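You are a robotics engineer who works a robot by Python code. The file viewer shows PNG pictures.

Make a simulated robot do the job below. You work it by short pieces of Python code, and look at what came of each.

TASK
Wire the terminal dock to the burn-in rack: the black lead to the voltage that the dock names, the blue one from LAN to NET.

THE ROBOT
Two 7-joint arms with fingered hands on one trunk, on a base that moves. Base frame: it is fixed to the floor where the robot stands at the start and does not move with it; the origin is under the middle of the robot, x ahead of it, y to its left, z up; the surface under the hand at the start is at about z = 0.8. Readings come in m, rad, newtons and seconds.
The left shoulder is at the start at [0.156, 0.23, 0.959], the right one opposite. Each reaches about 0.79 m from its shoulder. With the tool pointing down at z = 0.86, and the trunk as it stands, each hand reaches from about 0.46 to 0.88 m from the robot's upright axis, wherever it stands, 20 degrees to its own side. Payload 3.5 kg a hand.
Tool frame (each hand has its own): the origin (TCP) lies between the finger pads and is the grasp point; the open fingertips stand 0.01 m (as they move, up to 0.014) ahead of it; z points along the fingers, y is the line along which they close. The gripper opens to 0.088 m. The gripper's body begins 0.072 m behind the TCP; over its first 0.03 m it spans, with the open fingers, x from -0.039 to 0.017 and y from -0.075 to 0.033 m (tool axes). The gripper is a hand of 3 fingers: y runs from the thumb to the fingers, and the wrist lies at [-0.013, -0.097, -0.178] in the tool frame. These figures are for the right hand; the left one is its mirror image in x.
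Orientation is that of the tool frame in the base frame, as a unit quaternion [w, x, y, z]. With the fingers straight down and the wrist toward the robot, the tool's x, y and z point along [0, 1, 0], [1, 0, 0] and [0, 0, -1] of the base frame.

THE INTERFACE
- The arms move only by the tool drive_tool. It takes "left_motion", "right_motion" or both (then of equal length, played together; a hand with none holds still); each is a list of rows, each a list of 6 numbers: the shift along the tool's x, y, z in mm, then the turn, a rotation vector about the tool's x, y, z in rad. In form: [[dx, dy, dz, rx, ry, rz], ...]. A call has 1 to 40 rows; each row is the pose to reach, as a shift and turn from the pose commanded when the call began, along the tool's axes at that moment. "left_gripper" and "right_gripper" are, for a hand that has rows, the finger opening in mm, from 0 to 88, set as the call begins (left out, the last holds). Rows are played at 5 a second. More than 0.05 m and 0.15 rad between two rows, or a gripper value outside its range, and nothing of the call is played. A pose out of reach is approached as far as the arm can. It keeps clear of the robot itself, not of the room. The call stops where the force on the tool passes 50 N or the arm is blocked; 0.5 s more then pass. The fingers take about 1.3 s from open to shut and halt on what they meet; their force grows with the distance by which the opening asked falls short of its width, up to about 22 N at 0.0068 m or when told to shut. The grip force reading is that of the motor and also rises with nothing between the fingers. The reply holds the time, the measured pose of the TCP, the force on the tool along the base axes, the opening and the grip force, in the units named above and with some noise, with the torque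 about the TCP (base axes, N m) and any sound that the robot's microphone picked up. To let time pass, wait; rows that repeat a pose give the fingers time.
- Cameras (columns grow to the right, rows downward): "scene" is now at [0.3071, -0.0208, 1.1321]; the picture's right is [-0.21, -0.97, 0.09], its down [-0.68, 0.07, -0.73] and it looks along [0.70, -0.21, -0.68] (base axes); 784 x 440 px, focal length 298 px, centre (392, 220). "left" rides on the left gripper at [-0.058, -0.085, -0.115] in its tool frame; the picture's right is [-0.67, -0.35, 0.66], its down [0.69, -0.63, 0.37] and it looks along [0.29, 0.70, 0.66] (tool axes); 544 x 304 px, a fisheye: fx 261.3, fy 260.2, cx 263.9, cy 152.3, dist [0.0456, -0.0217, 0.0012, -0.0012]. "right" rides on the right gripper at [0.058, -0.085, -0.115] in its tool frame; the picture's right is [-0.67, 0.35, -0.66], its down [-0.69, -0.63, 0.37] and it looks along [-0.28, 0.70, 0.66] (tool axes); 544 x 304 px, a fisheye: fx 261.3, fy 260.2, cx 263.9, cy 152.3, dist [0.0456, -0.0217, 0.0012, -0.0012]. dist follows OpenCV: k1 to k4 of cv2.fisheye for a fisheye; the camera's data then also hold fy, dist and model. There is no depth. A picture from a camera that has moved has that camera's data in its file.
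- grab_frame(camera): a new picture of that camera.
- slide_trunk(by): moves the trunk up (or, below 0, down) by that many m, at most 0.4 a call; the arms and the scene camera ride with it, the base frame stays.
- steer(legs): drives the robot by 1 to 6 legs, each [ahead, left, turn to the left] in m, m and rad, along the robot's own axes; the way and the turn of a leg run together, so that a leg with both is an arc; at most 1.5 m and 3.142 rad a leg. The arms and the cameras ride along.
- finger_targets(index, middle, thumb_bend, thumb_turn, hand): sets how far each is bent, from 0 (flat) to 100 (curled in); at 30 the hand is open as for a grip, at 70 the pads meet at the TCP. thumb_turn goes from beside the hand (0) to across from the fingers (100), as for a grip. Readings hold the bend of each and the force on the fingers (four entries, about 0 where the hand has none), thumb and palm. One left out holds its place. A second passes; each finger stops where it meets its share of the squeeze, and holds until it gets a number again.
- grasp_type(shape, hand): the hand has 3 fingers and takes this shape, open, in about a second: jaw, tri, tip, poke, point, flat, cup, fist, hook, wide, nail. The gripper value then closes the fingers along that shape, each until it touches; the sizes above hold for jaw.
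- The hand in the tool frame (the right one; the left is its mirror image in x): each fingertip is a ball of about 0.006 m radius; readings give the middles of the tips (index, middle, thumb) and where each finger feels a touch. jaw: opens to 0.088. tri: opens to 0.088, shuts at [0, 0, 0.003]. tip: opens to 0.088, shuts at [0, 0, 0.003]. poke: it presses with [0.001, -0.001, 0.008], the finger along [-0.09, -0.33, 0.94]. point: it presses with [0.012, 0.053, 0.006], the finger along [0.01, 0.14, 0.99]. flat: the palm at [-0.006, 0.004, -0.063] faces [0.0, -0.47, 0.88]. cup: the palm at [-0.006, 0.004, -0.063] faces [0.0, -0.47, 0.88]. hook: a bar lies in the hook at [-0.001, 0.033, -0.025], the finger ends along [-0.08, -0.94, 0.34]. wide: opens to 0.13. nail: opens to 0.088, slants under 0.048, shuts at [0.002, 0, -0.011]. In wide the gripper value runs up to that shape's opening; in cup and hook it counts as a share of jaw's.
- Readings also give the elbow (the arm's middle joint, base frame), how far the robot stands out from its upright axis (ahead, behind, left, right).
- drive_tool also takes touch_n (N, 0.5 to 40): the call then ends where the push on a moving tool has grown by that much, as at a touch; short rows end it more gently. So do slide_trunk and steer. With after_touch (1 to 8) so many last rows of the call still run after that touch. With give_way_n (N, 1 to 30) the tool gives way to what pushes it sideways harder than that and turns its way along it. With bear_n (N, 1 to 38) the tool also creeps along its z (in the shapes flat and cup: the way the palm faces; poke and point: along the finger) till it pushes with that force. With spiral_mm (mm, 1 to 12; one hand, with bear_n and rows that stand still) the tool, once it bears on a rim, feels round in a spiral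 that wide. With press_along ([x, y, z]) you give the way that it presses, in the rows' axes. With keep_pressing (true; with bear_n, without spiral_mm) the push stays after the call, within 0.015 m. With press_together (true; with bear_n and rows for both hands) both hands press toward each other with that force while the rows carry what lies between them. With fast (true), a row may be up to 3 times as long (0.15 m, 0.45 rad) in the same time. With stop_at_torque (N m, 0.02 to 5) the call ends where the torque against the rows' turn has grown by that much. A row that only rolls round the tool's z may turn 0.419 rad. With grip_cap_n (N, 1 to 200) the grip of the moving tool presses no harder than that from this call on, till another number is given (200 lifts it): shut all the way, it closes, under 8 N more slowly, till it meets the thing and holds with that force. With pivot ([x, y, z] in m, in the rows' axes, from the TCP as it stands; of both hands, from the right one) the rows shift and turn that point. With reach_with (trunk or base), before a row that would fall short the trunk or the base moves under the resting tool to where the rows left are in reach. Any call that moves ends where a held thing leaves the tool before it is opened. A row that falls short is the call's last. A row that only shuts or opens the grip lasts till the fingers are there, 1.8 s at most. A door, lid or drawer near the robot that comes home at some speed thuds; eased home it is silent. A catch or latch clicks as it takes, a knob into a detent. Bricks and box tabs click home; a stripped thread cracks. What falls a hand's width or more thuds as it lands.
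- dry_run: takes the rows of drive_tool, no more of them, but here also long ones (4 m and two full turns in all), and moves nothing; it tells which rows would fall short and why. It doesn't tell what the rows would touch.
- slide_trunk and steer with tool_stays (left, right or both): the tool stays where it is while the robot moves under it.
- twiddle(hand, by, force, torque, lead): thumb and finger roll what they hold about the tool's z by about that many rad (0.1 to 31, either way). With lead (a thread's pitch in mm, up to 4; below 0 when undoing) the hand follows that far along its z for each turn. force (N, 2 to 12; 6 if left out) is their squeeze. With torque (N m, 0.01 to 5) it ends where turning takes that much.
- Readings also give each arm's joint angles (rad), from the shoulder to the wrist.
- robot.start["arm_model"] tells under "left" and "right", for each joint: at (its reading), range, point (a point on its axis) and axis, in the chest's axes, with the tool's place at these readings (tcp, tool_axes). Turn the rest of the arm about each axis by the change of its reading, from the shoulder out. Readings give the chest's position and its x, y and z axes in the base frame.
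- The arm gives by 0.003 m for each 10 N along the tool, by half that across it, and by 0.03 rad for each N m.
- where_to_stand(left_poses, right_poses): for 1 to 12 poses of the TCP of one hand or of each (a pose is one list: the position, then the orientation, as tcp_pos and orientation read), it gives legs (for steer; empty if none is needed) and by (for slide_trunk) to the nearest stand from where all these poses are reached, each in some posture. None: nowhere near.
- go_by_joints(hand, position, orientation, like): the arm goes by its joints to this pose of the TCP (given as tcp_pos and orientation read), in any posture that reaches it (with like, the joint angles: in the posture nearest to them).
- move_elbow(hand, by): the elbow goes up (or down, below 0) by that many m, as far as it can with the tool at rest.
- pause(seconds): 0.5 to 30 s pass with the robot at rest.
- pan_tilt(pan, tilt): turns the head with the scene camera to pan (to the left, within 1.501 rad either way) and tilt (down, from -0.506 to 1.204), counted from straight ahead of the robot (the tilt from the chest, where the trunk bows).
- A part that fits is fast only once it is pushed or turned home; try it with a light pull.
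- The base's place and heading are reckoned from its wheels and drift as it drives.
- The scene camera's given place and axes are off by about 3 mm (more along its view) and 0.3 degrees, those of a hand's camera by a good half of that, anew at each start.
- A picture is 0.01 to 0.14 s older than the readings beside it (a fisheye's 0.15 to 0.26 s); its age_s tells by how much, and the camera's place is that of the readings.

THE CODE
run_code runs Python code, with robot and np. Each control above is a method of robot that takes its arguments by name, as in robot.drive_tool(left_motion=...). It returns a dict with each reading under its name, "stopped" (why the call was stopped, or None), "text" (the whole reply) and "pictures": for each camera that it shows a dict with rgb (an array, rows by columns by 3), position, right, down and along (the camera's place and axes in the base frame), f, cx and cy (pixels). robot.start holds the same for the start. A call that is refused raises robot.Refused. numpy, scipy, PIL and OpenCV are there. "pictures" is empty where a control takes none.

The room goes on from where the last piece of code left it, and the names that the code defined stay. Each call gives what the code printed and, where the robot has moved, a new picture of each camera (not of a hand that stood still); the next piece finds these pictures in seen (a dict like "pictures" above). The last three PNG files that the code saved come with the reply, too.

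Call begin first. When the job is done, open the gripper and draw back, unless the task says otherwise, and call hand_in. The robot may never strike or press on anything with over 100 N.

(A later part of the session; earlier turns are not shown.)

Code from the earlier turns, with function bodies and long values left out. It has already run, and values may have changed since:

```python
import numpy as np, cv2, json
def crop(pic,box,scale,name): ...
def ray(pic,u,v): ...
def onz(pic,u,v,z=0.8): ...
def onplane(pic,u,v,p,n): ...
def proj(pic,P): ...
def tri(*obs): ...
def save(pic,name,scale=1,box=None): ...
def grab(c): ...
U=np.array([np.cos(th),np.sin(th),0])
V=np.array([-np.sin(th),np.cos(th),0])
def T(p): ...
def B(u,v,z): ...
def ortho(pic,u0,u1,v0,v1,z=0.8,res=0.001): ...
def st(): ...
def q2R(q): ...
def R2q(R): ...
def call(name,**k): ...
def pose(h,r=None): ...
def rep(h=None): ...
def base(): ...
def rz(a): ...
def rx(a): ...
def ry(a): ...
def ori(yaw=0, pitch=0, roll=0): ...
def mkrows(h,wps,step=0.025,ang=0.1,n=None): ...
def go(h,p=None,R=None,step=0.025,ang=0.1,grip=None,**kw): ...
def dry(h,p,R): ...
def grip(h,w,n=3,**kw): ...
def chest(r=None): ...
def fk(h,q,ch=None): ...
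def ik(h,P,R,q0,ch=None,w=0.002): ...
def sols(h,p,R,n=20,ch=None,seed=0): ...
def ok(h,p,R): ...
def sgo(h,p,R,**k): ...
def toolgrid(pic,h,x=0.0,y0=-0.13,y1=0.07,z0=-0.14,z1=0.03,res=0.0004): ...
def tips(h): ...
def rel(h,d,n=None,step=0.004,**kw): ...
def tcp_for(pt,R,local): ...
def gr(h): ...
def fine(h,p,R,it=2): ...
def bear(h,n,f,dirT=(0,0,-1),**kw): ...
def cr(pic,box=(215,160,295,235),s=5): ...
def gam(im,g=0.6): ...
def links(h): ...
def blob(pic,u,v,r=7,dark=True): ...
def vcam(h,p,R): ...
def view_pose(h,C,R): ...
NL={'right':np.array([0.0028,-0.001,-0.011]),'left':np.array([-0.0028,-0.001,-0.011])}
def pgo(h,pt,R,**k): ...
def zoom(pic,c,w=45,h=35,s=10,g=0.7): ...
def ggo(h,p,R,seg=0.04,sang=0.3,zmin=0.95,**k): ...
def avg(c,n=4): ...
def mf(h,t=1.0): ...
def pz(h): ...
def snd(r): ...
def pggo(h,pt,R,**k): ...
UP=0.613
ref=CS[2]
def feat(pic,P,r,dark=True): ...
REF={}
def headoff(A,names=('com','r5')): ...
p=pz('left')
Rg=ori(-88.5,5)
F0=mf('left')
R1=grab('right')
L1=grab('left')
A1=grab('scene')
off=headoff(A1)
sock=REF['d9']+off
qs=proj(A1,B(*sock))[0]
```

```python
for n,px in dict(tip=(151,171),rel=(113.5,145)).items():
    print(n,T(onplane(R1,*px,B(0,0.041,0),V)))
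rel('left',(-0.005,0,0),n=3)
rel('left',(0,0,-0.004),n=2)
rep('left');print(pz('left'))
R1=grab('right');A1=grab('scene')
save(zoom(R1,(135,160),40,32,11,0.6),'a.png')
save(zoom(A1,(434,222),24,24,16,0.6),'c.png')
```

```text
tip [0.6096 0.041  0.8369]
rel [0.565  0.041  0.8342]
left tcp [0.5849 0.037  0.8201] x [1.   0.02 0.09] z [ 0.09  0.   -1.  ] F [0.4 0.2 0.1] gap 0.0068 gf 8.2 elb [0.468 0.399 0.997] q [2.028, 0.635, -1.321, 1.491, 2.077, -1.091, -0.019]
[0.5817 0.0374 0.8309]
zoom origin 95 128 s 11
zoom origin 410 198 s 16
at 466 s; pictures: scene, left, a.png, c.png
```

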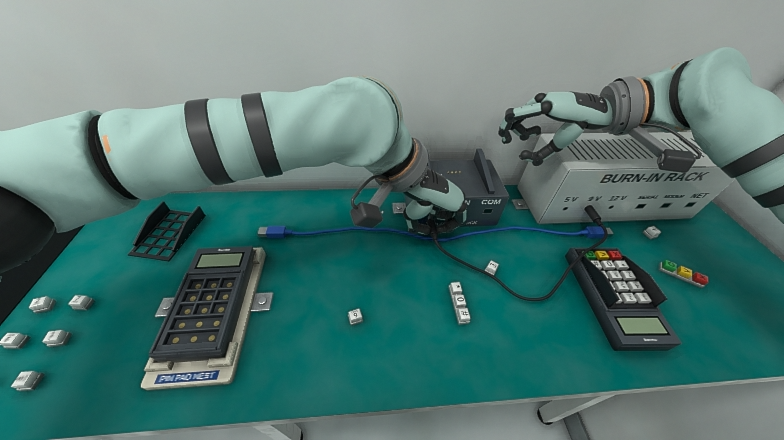

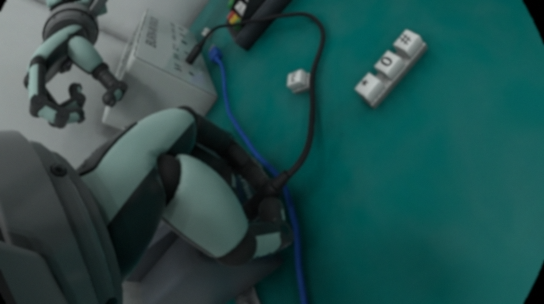

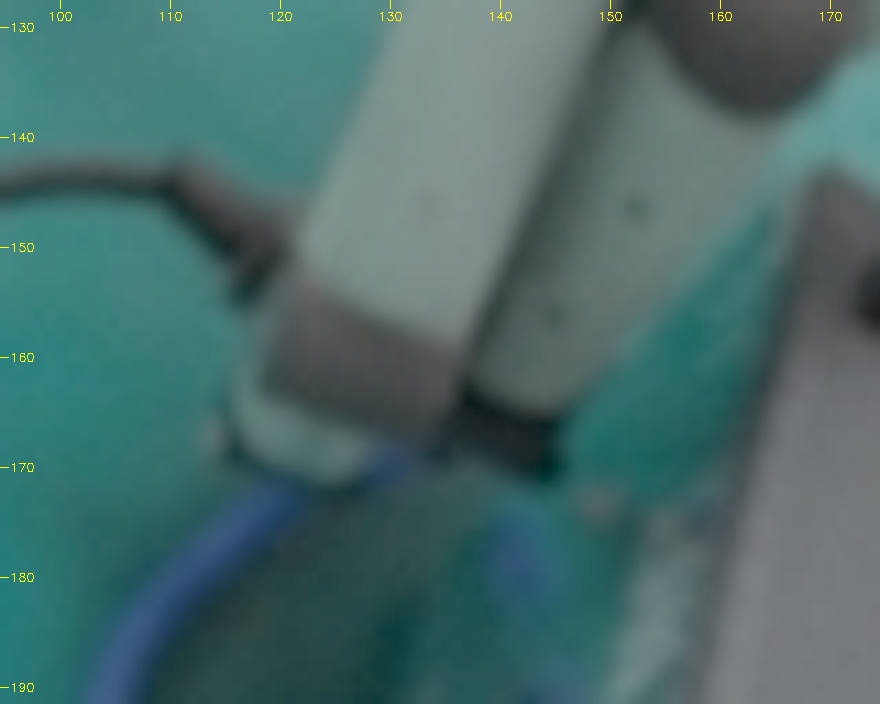

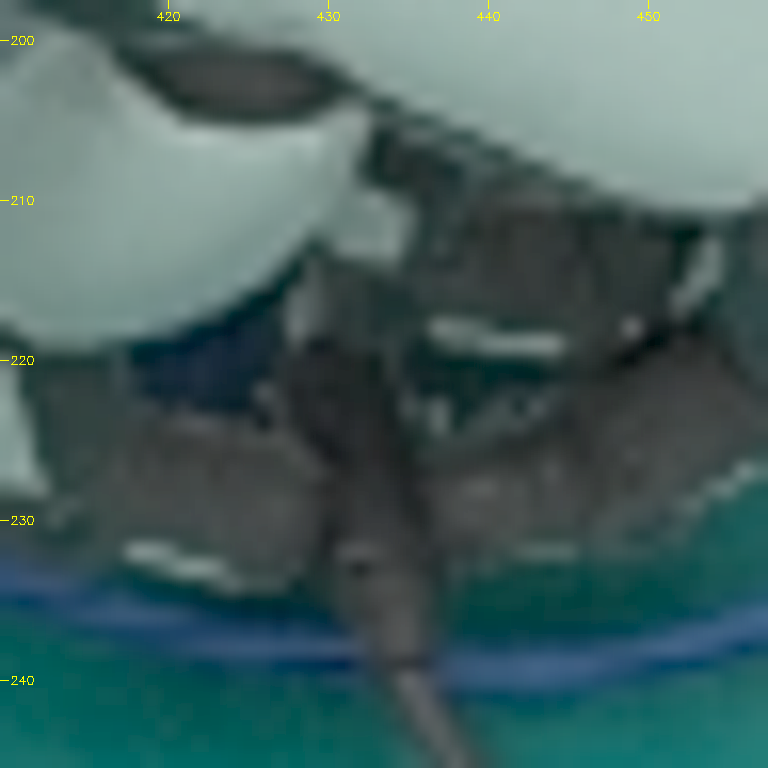

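```python
for n,px in dict(tip=(149,173.5),rel=(110,144.5)).items():
    print(n,T(onplane(R1,*px,B(0,0.0415,0),V)))
print('corner',T(onplane(R1,169,143,B(0,0.067,0),V)),'socket px',proj(R1,B(0.6085,0.0415,0.832)))
for du in [0.006,0.008]:print(T(onplane(A1,429.2,215,B(UP-du,0,0),U))-sock)
```

```text
tip [0.6101 0.0415 0.8329]
rel [0.5623 0.0415 0.8319]
corner [0.6094 0.067  0.8617] socket px [[147.2261 173.1828]]
[-0.006   0.0009  0.0011]
[-0.008   0.0015  0.0032]
at 466 s; pictures: none, as the robot has not moved
```

```python
rel('left',(0,-0.0007,-0.0005),n=1)
F0=mf('left');rep('left')
r=rel('left',(0.009,0,0),step=0.0007,touch_n=3);snd(r)
print('F',mf('left')-F0);rep('left');gr('left')
R1=grab('right');L1=grab('left');A1=grab('scene')
save(zoom(R1,(135,160),40,32,11,0.6),'a.png')
save(zoom(A1,(434,216),24,20,18,0.6),'c.png')
```

```text
left tcp [0.5865 0.0354 0.8191] x [1.   0.02 0.09] z [ 0.09  0.   -1.  ] F [-0.2 -0.7 -0.1] gap 0.0068 gf 7.9 elb [0.468 0.399 0.999] q [2.028, 0.63, -1.319, 1.482, 2.077, -1.093, -0.023]
STOPPED drive_tool stopped in row 6 (left hand): the force on the tool changed by as much as was asked; the commanded pose now lies on the row's line, as far along as the tool got
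F [-2.05 -0.04  0.1 ]
left tcp [0.588  0.036  0.8196] x [1.   0.02 0.09] z [ 0.09  0.   -1.  ] F [-2.5 -0.6  0.1] gap 0.007 gf 8.0 elb [0.468 0.397 0.994] q [2.026, 0.628, -1.318, 1.475, 2.08, -1.096, -0.028]
left gap 0.007 ff [7.8, 0.0, 0.0, 0.1, 7.7, 0.0] tips [[-0.0033, 0.0078, -0.0113], [0.0071, -0.0021, -0.0492], [-0.0023, -0.0123, -0.0121]] touch [[-0.0019, 0.0036, -0.0112], None, [-0.0013, -0.0073, -0.0094]]
zoom origin 95 128 s 11
zoom origin 410 196 s 18
at 470 s; pictures: scene, a.png, c.png
```

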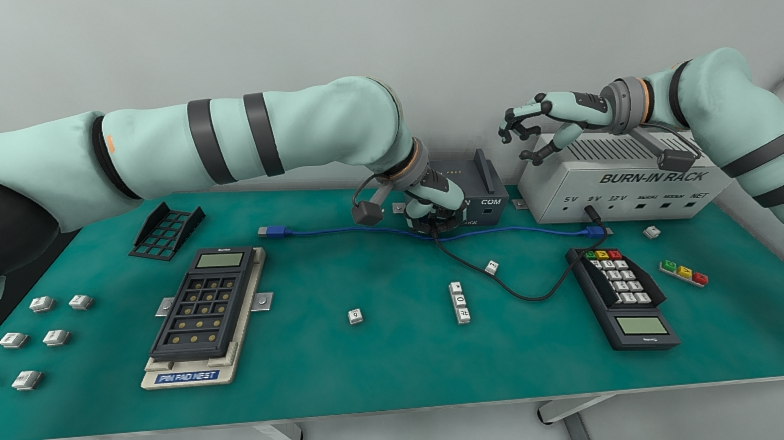

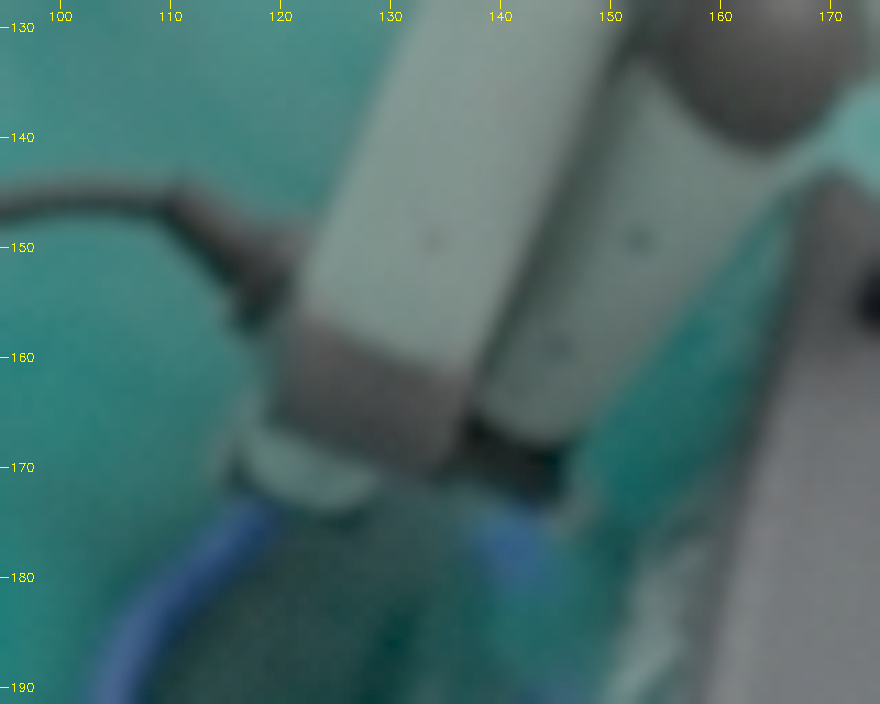

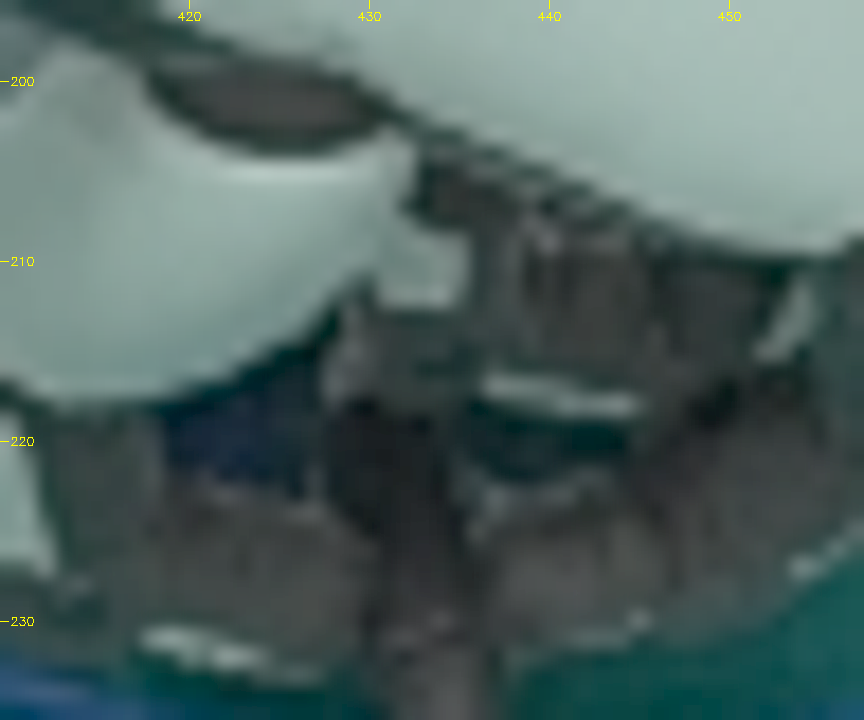

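```python
def peck(h,dv,dz,back=0.004,more=0.0):
    p,R=pose(h)
    W=[(-back/2,0,0),(-back,0,0),(-back,dv,dz),(-back,dv,dz),(-back*0.66,dv,dz),(-back*0.33,dv,dz),(more/2,dv,dz),(more,dv,dz)]
    r=call('drive_tool',**{h+'_motion':[[float(x) for x in R.T@B(*w)*1000]+[0,0,0] for w in W]});snd(r)
    F=mf(h,1.0)-F0; print('pinch',pz(h),'F',F,st()[h+'_finger forces'][:2]); return F
ims=[];ims2=[]
for i,dz in enumerate([0.002,0.0015,0.0015]):
    F=peck('left',0,dz,more=0.0005 if i==0 else 0)
    ims.append(zoom(grab('right'),(135,160),28,22,8,0.6));ims2.append(zoom(grab('scene'),(432,220),14,16,16,0.6))
    if F[0]>-0.8: break
save(np.hstack(ims),'a.png');save(np.hstack(ims2),'b.png')
```

```text
pinch [0.585  0.036  0.8318] F [-3.42  0.17  0.06] [7.8, 0.0]
zoom origin 107 138 s 8
zoom origin 418 204 s 16
pinch [0.5858 0.0366 0.8337] F [-1.67  0.78  0.5 ] [7.3, 0.1]
zoom origin 107 138 s 8
zoom origin 418 204 s 16
pinch [0.5855 0.0367 0.8353] F [-1.83  0.28 -0.03] [7.3, 0.1]
zoom origin 107 138 s 8
zoom origin 418 204 s 16
at 478 s; pictures: scene, left, a.png, b.png
```

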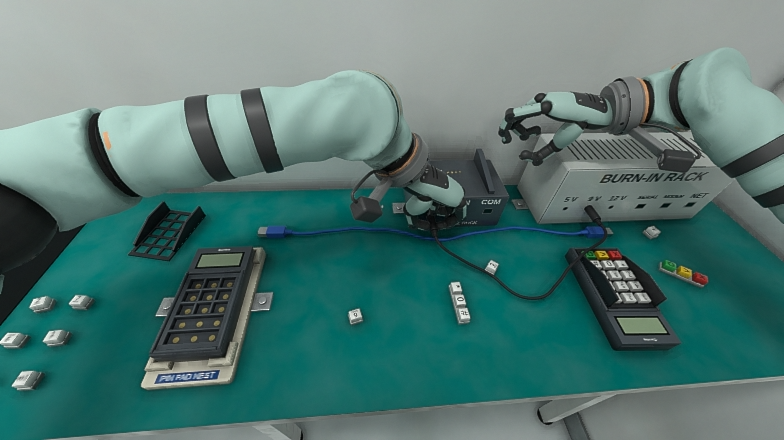

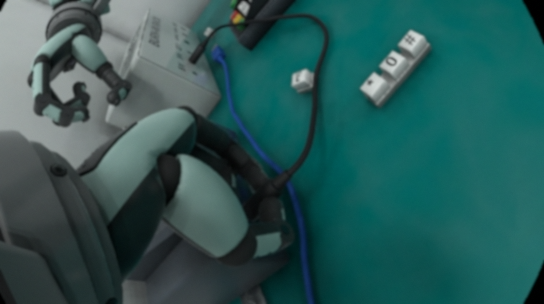

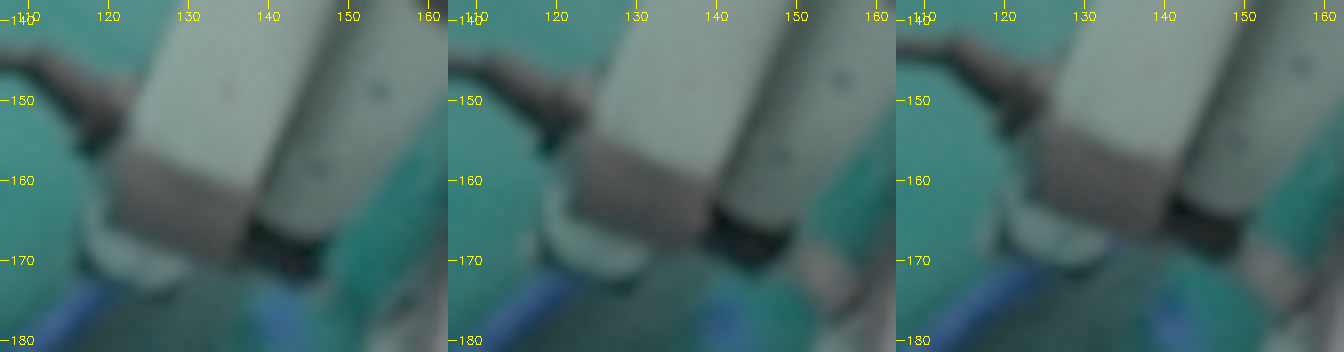

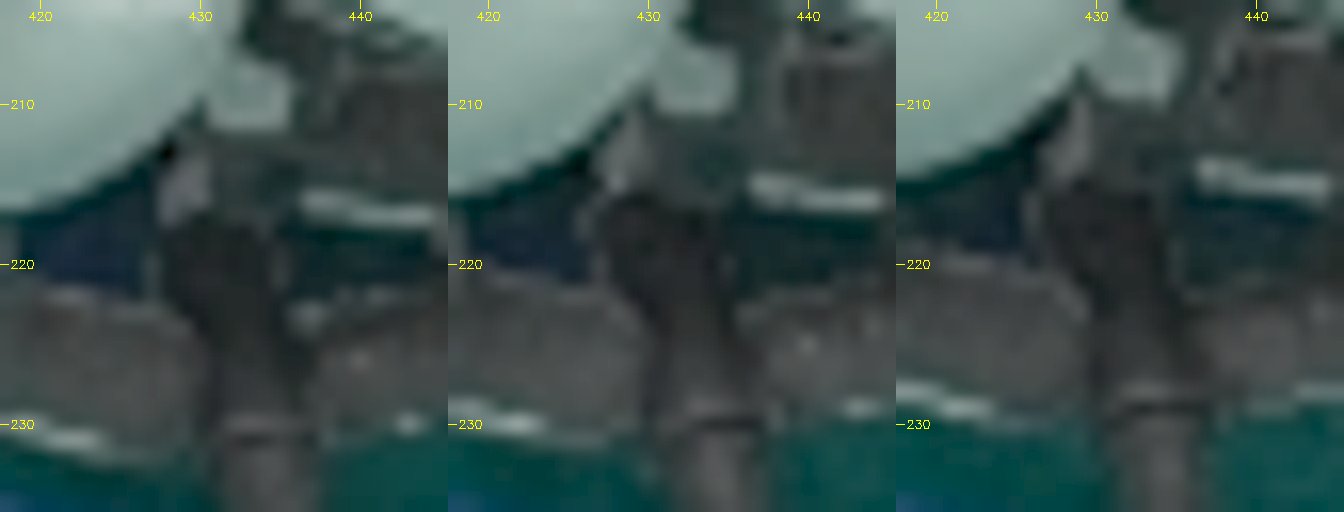

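```python
rel('left',(0,0.0013,-0.0005),n=2)
grip('left',0,4,grip_cap_n=14);gr('left')
def push(h,n,d=0.001,fmax=14,stop_on_snap=True):
    for i in range(n):
        r=rel(h,(d,0,0),n=2);snd(r); heard='heard' in r['text']
        F=mf(h,0.6)-F0; snd(st()); heard|='heard' in st()['text']
        print(i,pz(h),F,st()[h+'_finger forces'])
        if F[0]<-fmax or (heard and stop_on_snap): break
push('left',5,fmax=8)
R1=grab('right');L1=grab('left');A1=grab('scene')
save(zoom(R1,(135,160),40,32,11,0.6),'a.png')
save(gam(ortho(L1,0.535,0.625,-0.01,0.10,pz('left')[2],0.00012),0.6),'b.png')
save(zoom(A1,(434,216),24,20,18,0.6),'c.png')
```

```text
left gap 0.0062 ff [12.2, 0.0, 0.1, 0.0, 13.0, 0.0] tips [[-0.0022, 0.0086, -0.0097], [0.0071, -0.0021, -0.0492], [-0.0016, -0.0111, -0.0128]] touch [[-0.0029, 0.005, -0.011], None, [-0.0025, -0.0075, -0.0119]]
0 [0.587  0.0371 0.8345] [-2.9   1.01  0.24] [12.3, 0.0, 0.0, 0.0, 13.0, 0.1]
1 [0.5857 0.0363 0.8343] [-3.34  0.39 -0.01] [12.5, 0.0, 0.0, 0.0, 13.1, 0.1]
2 [0.5875 0.037  0.8357] [-4.74  1.97  0.01] [12.5, 0.0, 0.1, 0.0, 14.1, 0.1]
3 [0.5871 0.0371 0.834 ] [-5.97  1.14  0.24] [12.8, 0.0, 0.1, 0.0, 13.6, 0.0]
4 [0.5878 0.0356 0.8361] [-5.68  1.29 -0.05] [12.7, 0.0, 0.0, 0.1, 13.9, 0.1]
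zoom origin 95 128 s 11
zoom origin 410 196 s 18
at 486 s; pictures: scene, left, a.png, b.png, c.png
```

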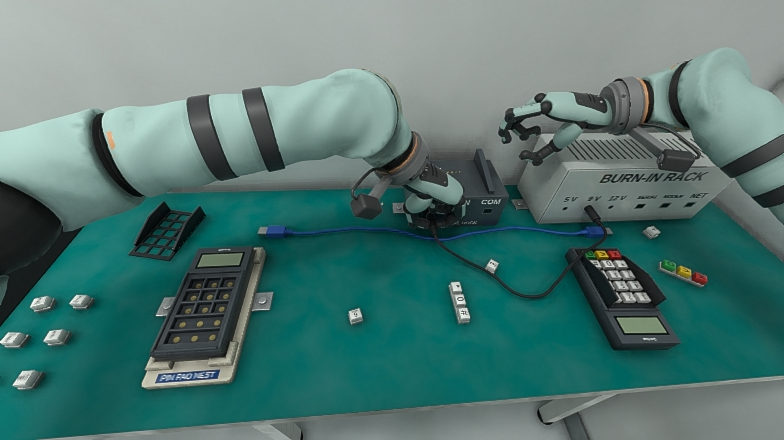

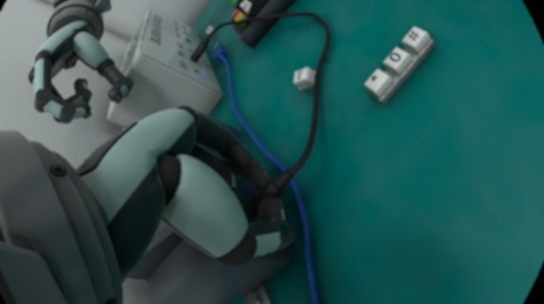

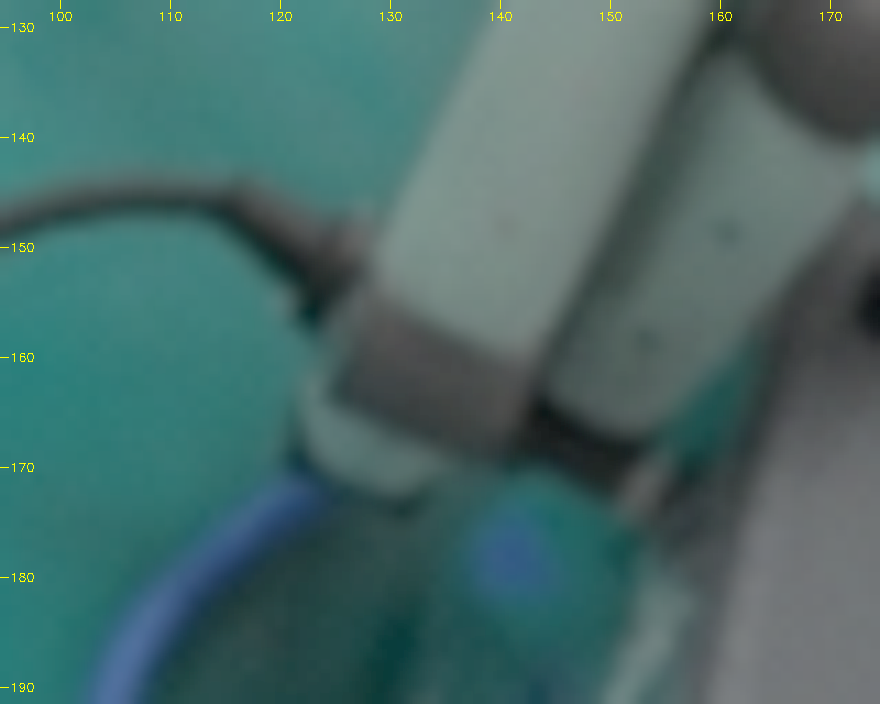

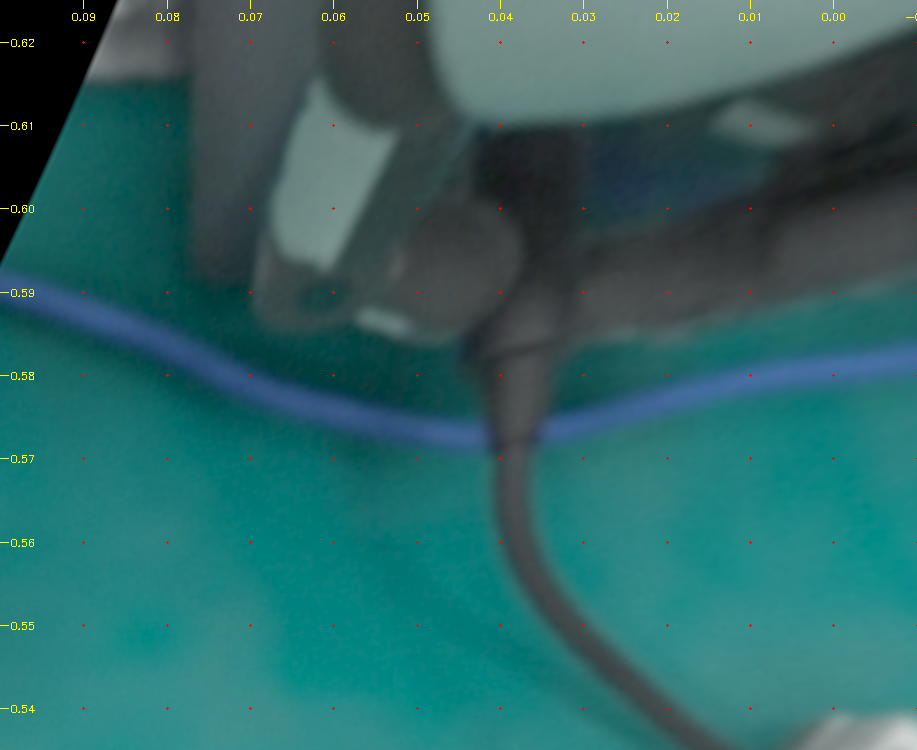

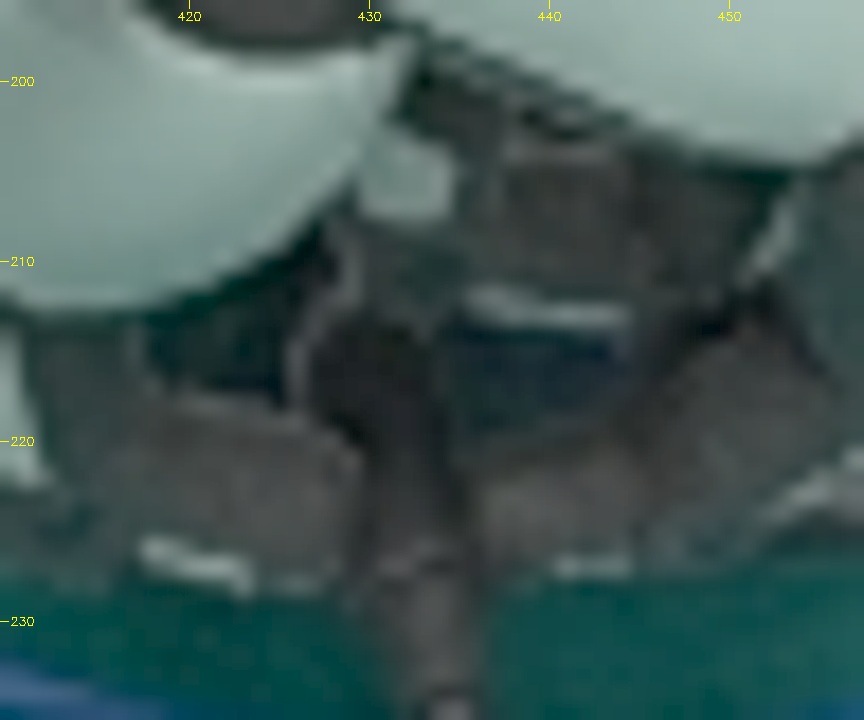

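```python
rel('left',(0,0.0007,0),n=1)
push('left',12,fmax=14.5)
gr('left')
R1=grab('right');L1=grab('left')
save(zoom(R1,(135,160),40,32,11,0.6),'a.png')
save(gam(ortho(L1,0.535,0.625,-0.01,0.10,pz('left')[2],0.00012),0.6),'b.png')
```

```text
0 [0.5891 0.0378 0.8352] [-7.75  0.18  0.19] [12.9, 0.1, 0.1, 0.0, 13.3, 0.0]
1 [0.5894 0.0371 0.8352] [-6.94 -0.61  0.03] [14.7, 0.0, 0.0, 0.0, 14.0, 0.0]
2 [0.5898 0.0355 0.836 ] [-8.64 -0.62 -0.22] [14.8, 0.0, 0.1, 0.0, 14.1, 0.0]
3 [0.5916 0.0363 0.836 ] [-11.19  -0.56  -0.32] [14.6, 0.0, 0.0, 0.0, 13.5, 0.1]
4 [0.5917 0.0364 0.836 ] [-10.97  -0.54  -0.07] [14.6, 0.0, 0.0, 0.0, 13.7, 0.0]
5 [0.5916 0.0371 0.8353] [-11.96  -1.19  -0.17] [15.0, 0.0, 0.0, 0.0, 13.8, 0.0]
  >> heard: snap
6 [0.5938 0.0374 0.8366] [-12.06  -0.1   -0.18] [14.6, 3.2, 0.0, 0.1, 14.1, 0.0]
left gap 0.0062 ff [14.6, 3.2, 0.0, 0.1, 14.1, 0.0] tips [[-0.0031, 0.0064, -0.0108], [0.0081, -0.0025, -0.0495], [-0.003, -0.0122, -0.012]] touch [[-0.0029, 0.0045, -0.0114], [0.0135, 0.0215, -0.0258], [-0.0034, -0.0082, -0.0126]]
zoom origin 95 128 s 11
at 495 s; pictures: scene, left, a.png, b.png
```

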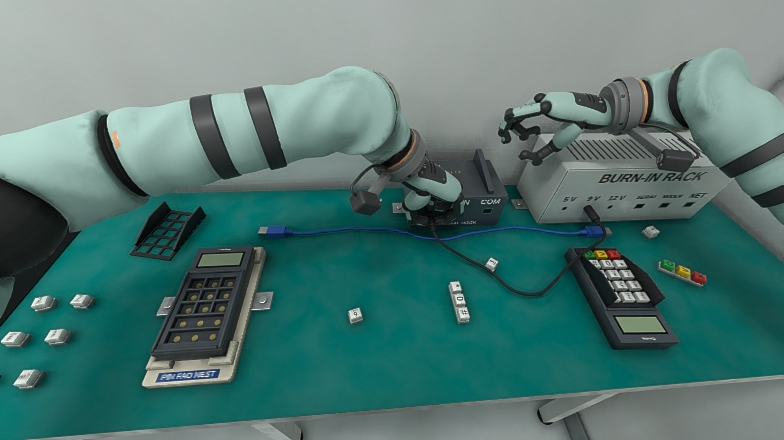

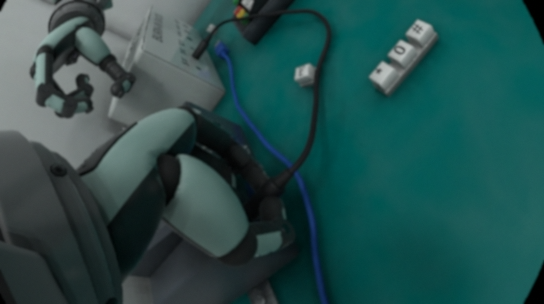

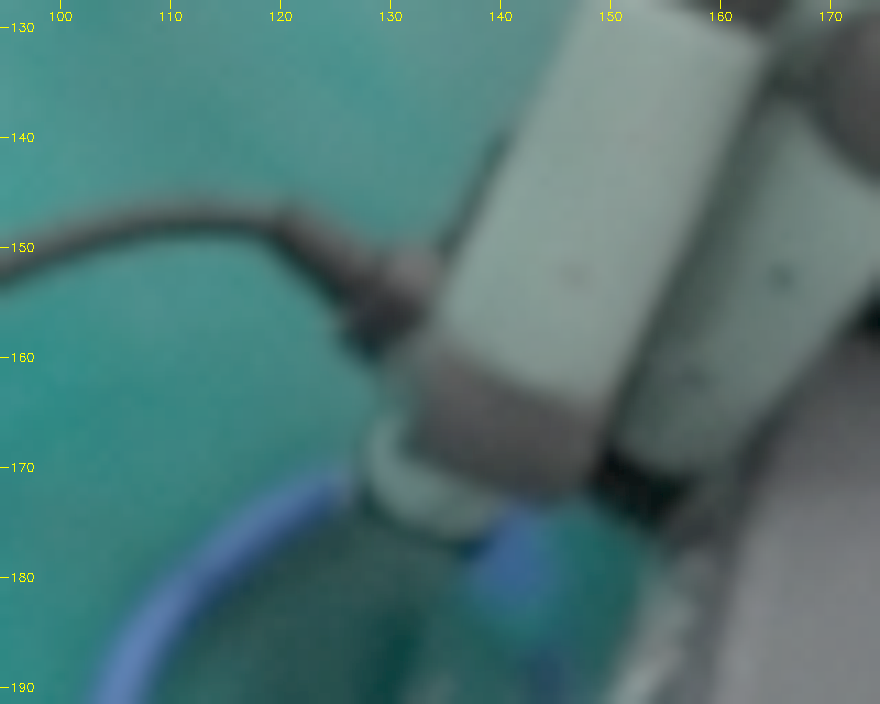

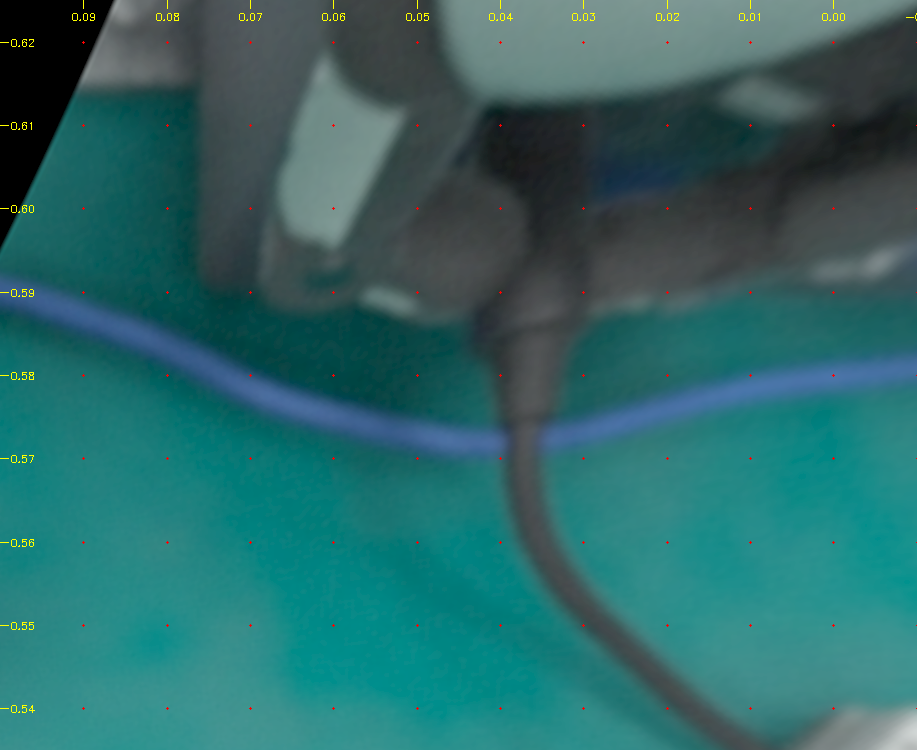

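```python
push('left',3,d=0.0008,fmax=16.5)
def ease(h,pull=2.0,n=14):
    for i in range(n):
        r=rel(h,(-0.0009,0,0),n=2);snd(r)
        F=mf(h,0.6)-F0; snd(st()); print(i,pz(h),F)
        if F[0]>pull: break
    rel(h,(0.0008,0,0),n=1)
ease('left')
r=grip('left',24,6,grip_cap_n=200);snd(r);gr('left')
r=rel('left',(-0.004,0,0.025),step=0.005);snd(r)
r=rel('left',(-0.015,0.01,0.03),step=0.01);snd(r)
ggo('left',(0.56,0.16,0.93),ori(-50,0));rep('left')
R1=grab('right');save(zoom(R1,(135,160),40,32,11,0.6),'a.png')
A1=grab('scene');save(A1,'b.png',3,(340,140,720,360))
```

```text
0 [0.5941 0.0374 0.8367] [-13.48   1.09  -0.18] [14.4, 4.5, 0.0, 0.0, 15.0, 0.0]
1 [0.5953 0.0376 0.8355] [-14.36   0.84  -0.5 ] [14.5, 5.5, 0.0, 0.0, 15.1, 0.0]
2 [0.5957 0.0374 0.8356] [-15.98   1.56  -0.77] [14.3, 7.2, 0.0, 0.0, 15.4, 0.0]
0 [0.5956 0.0375 0.8354] [-14.83   1.89   0.88]
1 [0.5955 0.0375 0.8355] [-11.86   1.28  -0.51]
2 [0.5951 0.0377 0.8355] [-9.53  0.57  0.24]
3 [0.5947 0.0379 0.8357] [-6.21 -0.37  0.79]
4 [0.594  0.0376 0.8365] [-6.08 -0.89  0.85]
5 [0.5937 0.0376 0.8365] [-2.38  0.07  0.84]
6 [0.5936 0.0377 0.8365] [-1.9  -0.46  1.29]
7 [0.5931 0.0375 0.8346] [ 0.97 -0.52  2.  ]
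8 [0.5924 0.0377 0.8353] [ 3.76 -0.82  1.06]
left gap 0.0248 ff [0.0, 0.0, 0.0, 0.1, 0.0, 0.1] tips [[-0.0018, 0.0184, -0.0107], [0.0087, -0.0027, -0.0403], [-0.002, -0.0186, -0.0113]] touch None
off by 0.0037 0.005
left tcp [0.5572 0.161  0.9278] x [0.77 0.64 0.  ] z [ 0.  0. -1.] F [0.6 0.6 0.1] gap 0.0248 gf 0.1 elb [0.397 0.512 1.099] q [2.358, 1.115, -1.461, 1.927, 2.046, -1.162, 0.845]
zoom origin 95 128 s 11
at 517 s; pictures: scene, left, a.png, b.png
```

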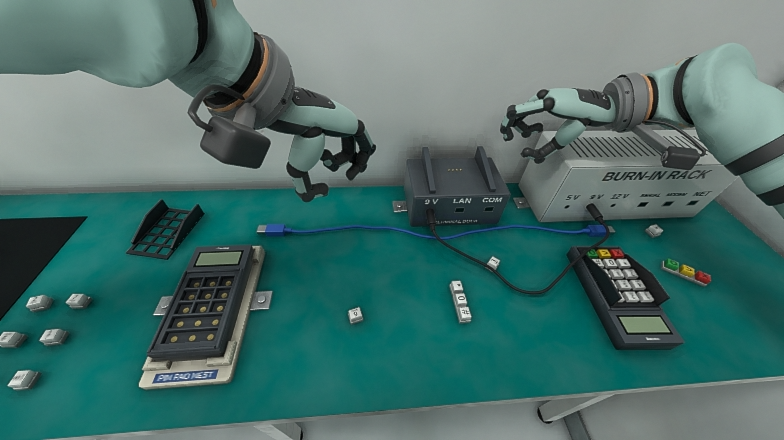

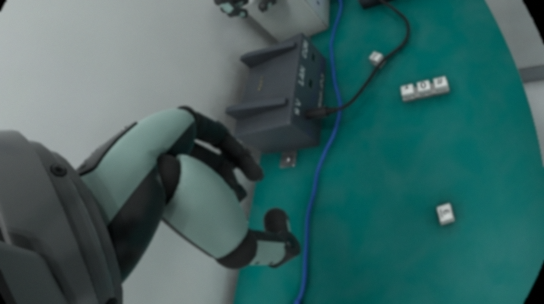

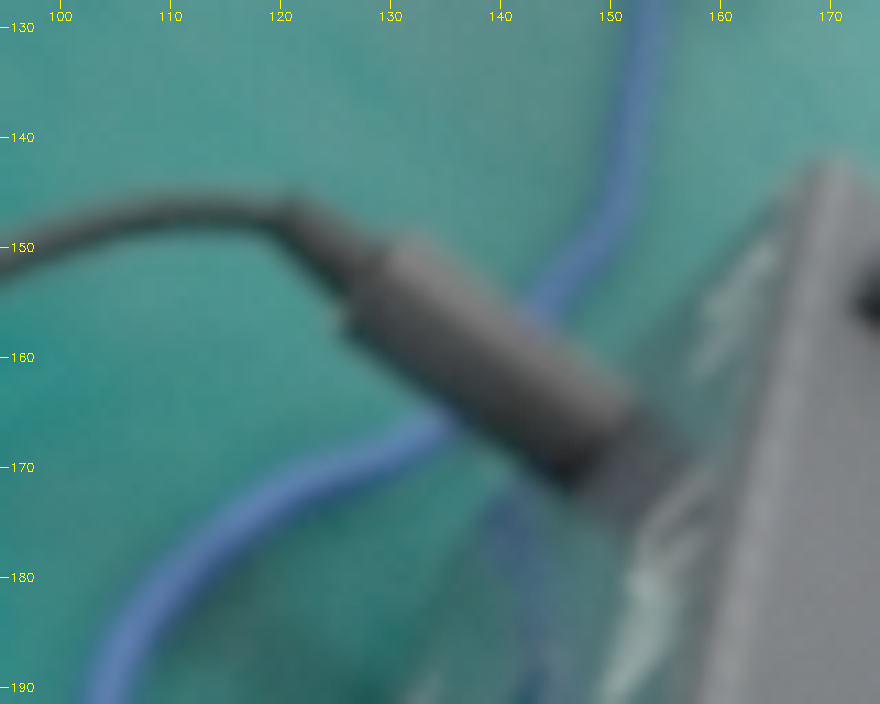

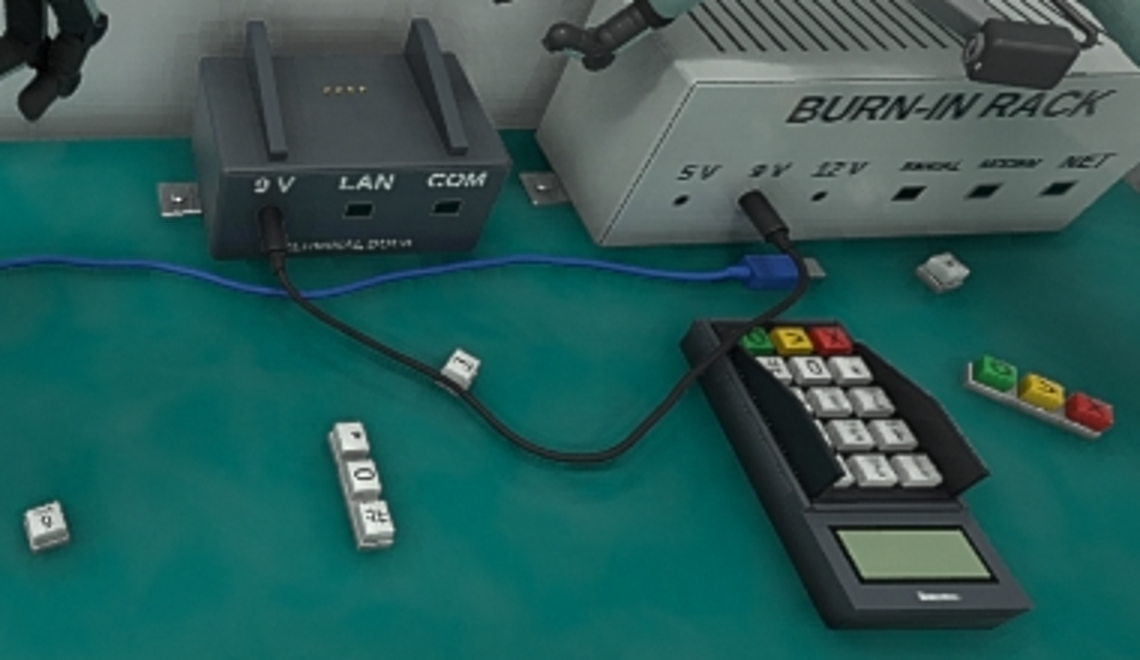

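```python
ggo('right',(0.58,-0.08,0.95),ori(70,0,-10),zmin=0.92);rep('right')
call('grasp_type',shape='jaw',hand='right');grip('right',14,7)
ggo('right',(0.55,-0.075,0.875),ori(35,-15,0),zmin=0.92);rep('right')
R1=grab('right');q=proj(R1,B(0.609,-0.003,0.832))[0];save(zoom(R1,q,45,35,9,0.55),'a.png')
call('grasp_type',shape='jaw',hand='left');grip('left',28,7)
ggo('left',(0.60,0.275,0.87),ori(0,0));rep('left')
L1=avg('left',2);save(gam(ortho(L1,0.57,0.66,0.19,0.31,0.805,0.00012),0.7),'b.png')
```

```text
off by 0.0033 0.004
right tcp [ 0.5799 -0.0792  0.9518] x [-0.94  0.34  0.  ] z [ 0.06  0.16 -0.99] F [0.4 0.3 0. ] gap 0.0244 gf 0.2 elb [ 0.324 -0.349  0.998] q [1.553, 1.487, -0.627, 1.747, 2.573, -1.489, -0.063]
right tcp [ 0.5495 -0.0767  0.8745] x [-0.55  0.79 -0.26] z [ 0.15 -0.21 -0.97] F [ 0.5 -0.4  0.2] gap 0.0127 gf 0.1 elb [ 0.31  -0.358  1.01 ] q [1.62, 1.567, -0.834, 2.297, 1.768, -1.497, 0.972]
zoom origin 194 69 s 9
left tcp [0.5988 0.2746 0.8715] x [-0.  1.  0.] z [ 0.01  0.   -1.  ] F [-0.   0.4 -0.6] gap 0.0292 gf 0.1 elb [0.375 0.544 1.103] q [2.403, 1.234, -1.747, 2.07, 1.707, -1.401, 1.833]
at 534 s; pictures: scene, right, left, a.png, b.png
```

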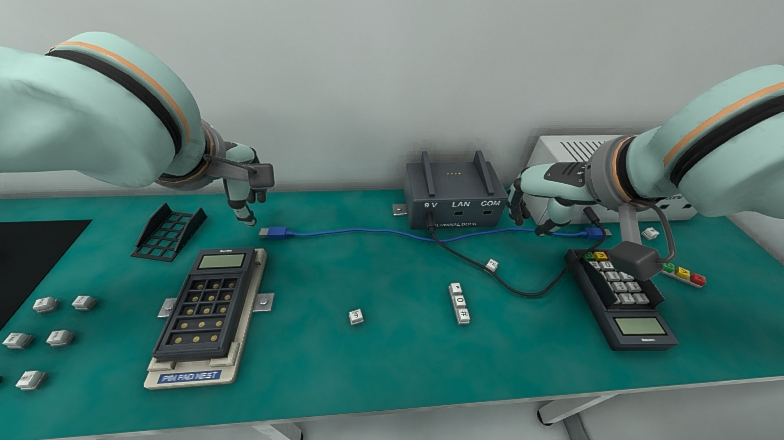

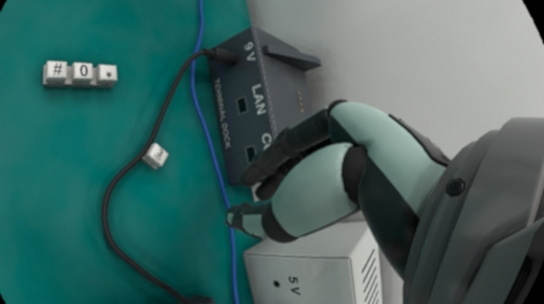

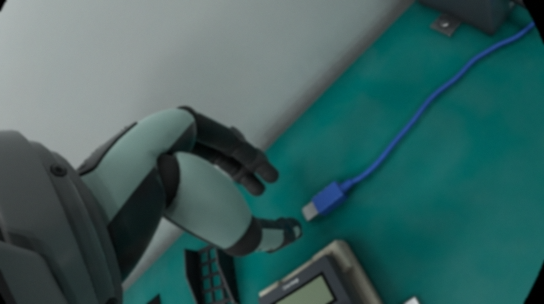

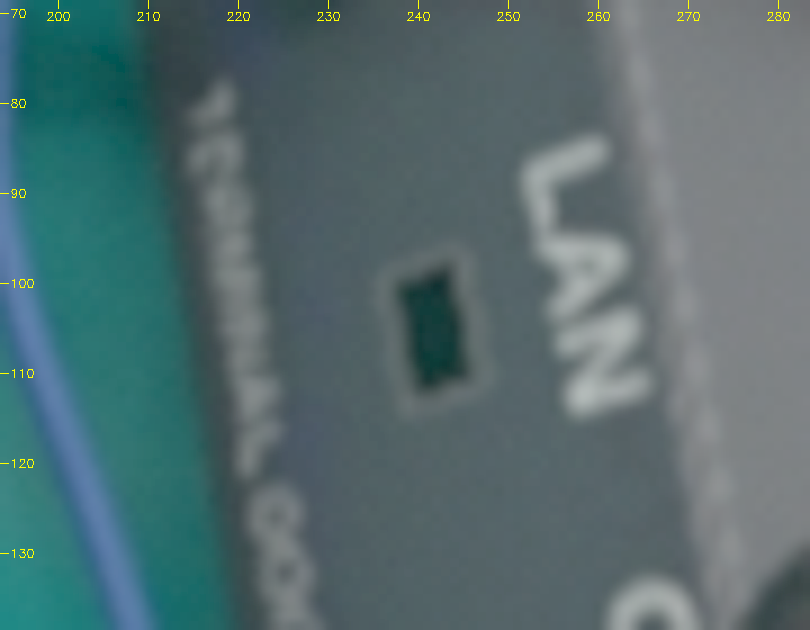

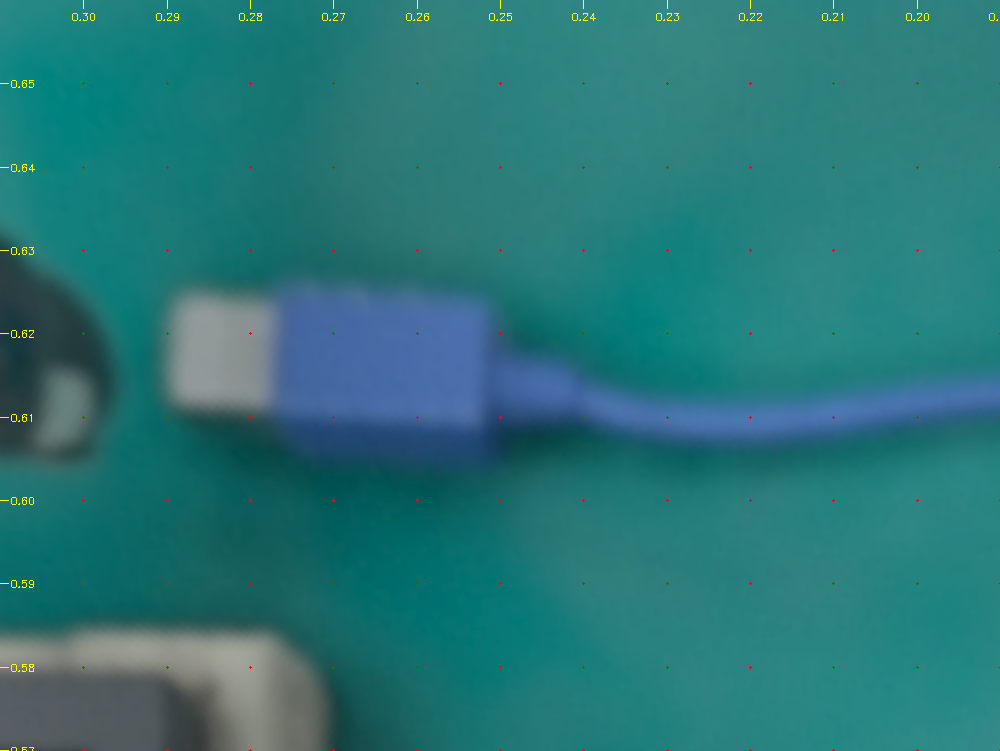

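```python
cs=[T(onplane(R1,*p,B(0.609,0,0),U)) for p in [(237.6,100),(243.5,97.5),(246,110),(240,112.7)]];print(np.array(cs),np.mean(cs,0))
ggo('right',(0.54,-0.10,0.95),ori(35,-5,0),zmin=0.92)
JL=np.array([0,0,0.0035])
Rg=ori(-3.5,6,0)
ggo('left',tcp_for((0.6138,0.259,0.83),Rg,JL),Rg,step=0.012,grip=25)
fine('left',tcp_for((0.6138,0.259,0.8125),Rg,JL),Rg)
bear('left',8,2.5);rep('left');print(tips('left'));gr('left')
L1=avg('left',2);save(gam(ortho(L1,0.57,0.66,0.21,0.31,0.808,0.00012),0.6),'b.png')
```

```text
[[ 0.609   0.001   0.8311]
 [ 0.609   0.0012  0.838 ]
 [ 0.609  -0.0102  0.8381]
 [ 0.609  -0.0107  0.8311]] [ 0.609  -0.0047  0.8346]
left tcp [0.6155 0.2587 0.8099] x [0.06 0.99 0.11] z [ 0.    0.11 -0.99] F [0.4 0.4 1.8] gap 0.0262 gf 0.0 elb [0.412 0.513 1.081] q [2.288, 1.089, -1.782, 2.004, 1.56, -1.386, 1.836]
[[0.6333 0.2529 0.8059]
 [0.6354 0.267  0.8076]
 [0.5964 0.2599 0.8079]]
left gap 0.0262 ff [1.2, 0.1, 0.0, 0.0, 0.0, 0.0] tips [[-0.005, 0.0182, 0.0034], [0.0093, 0.0193, 0.0032], [-0.0002, -0.0191, 0.0021]] touch [[-0.0089, 0.0195, 0.0099], None, None]
at 541 s; pictures: scene, right, left, b.png
```

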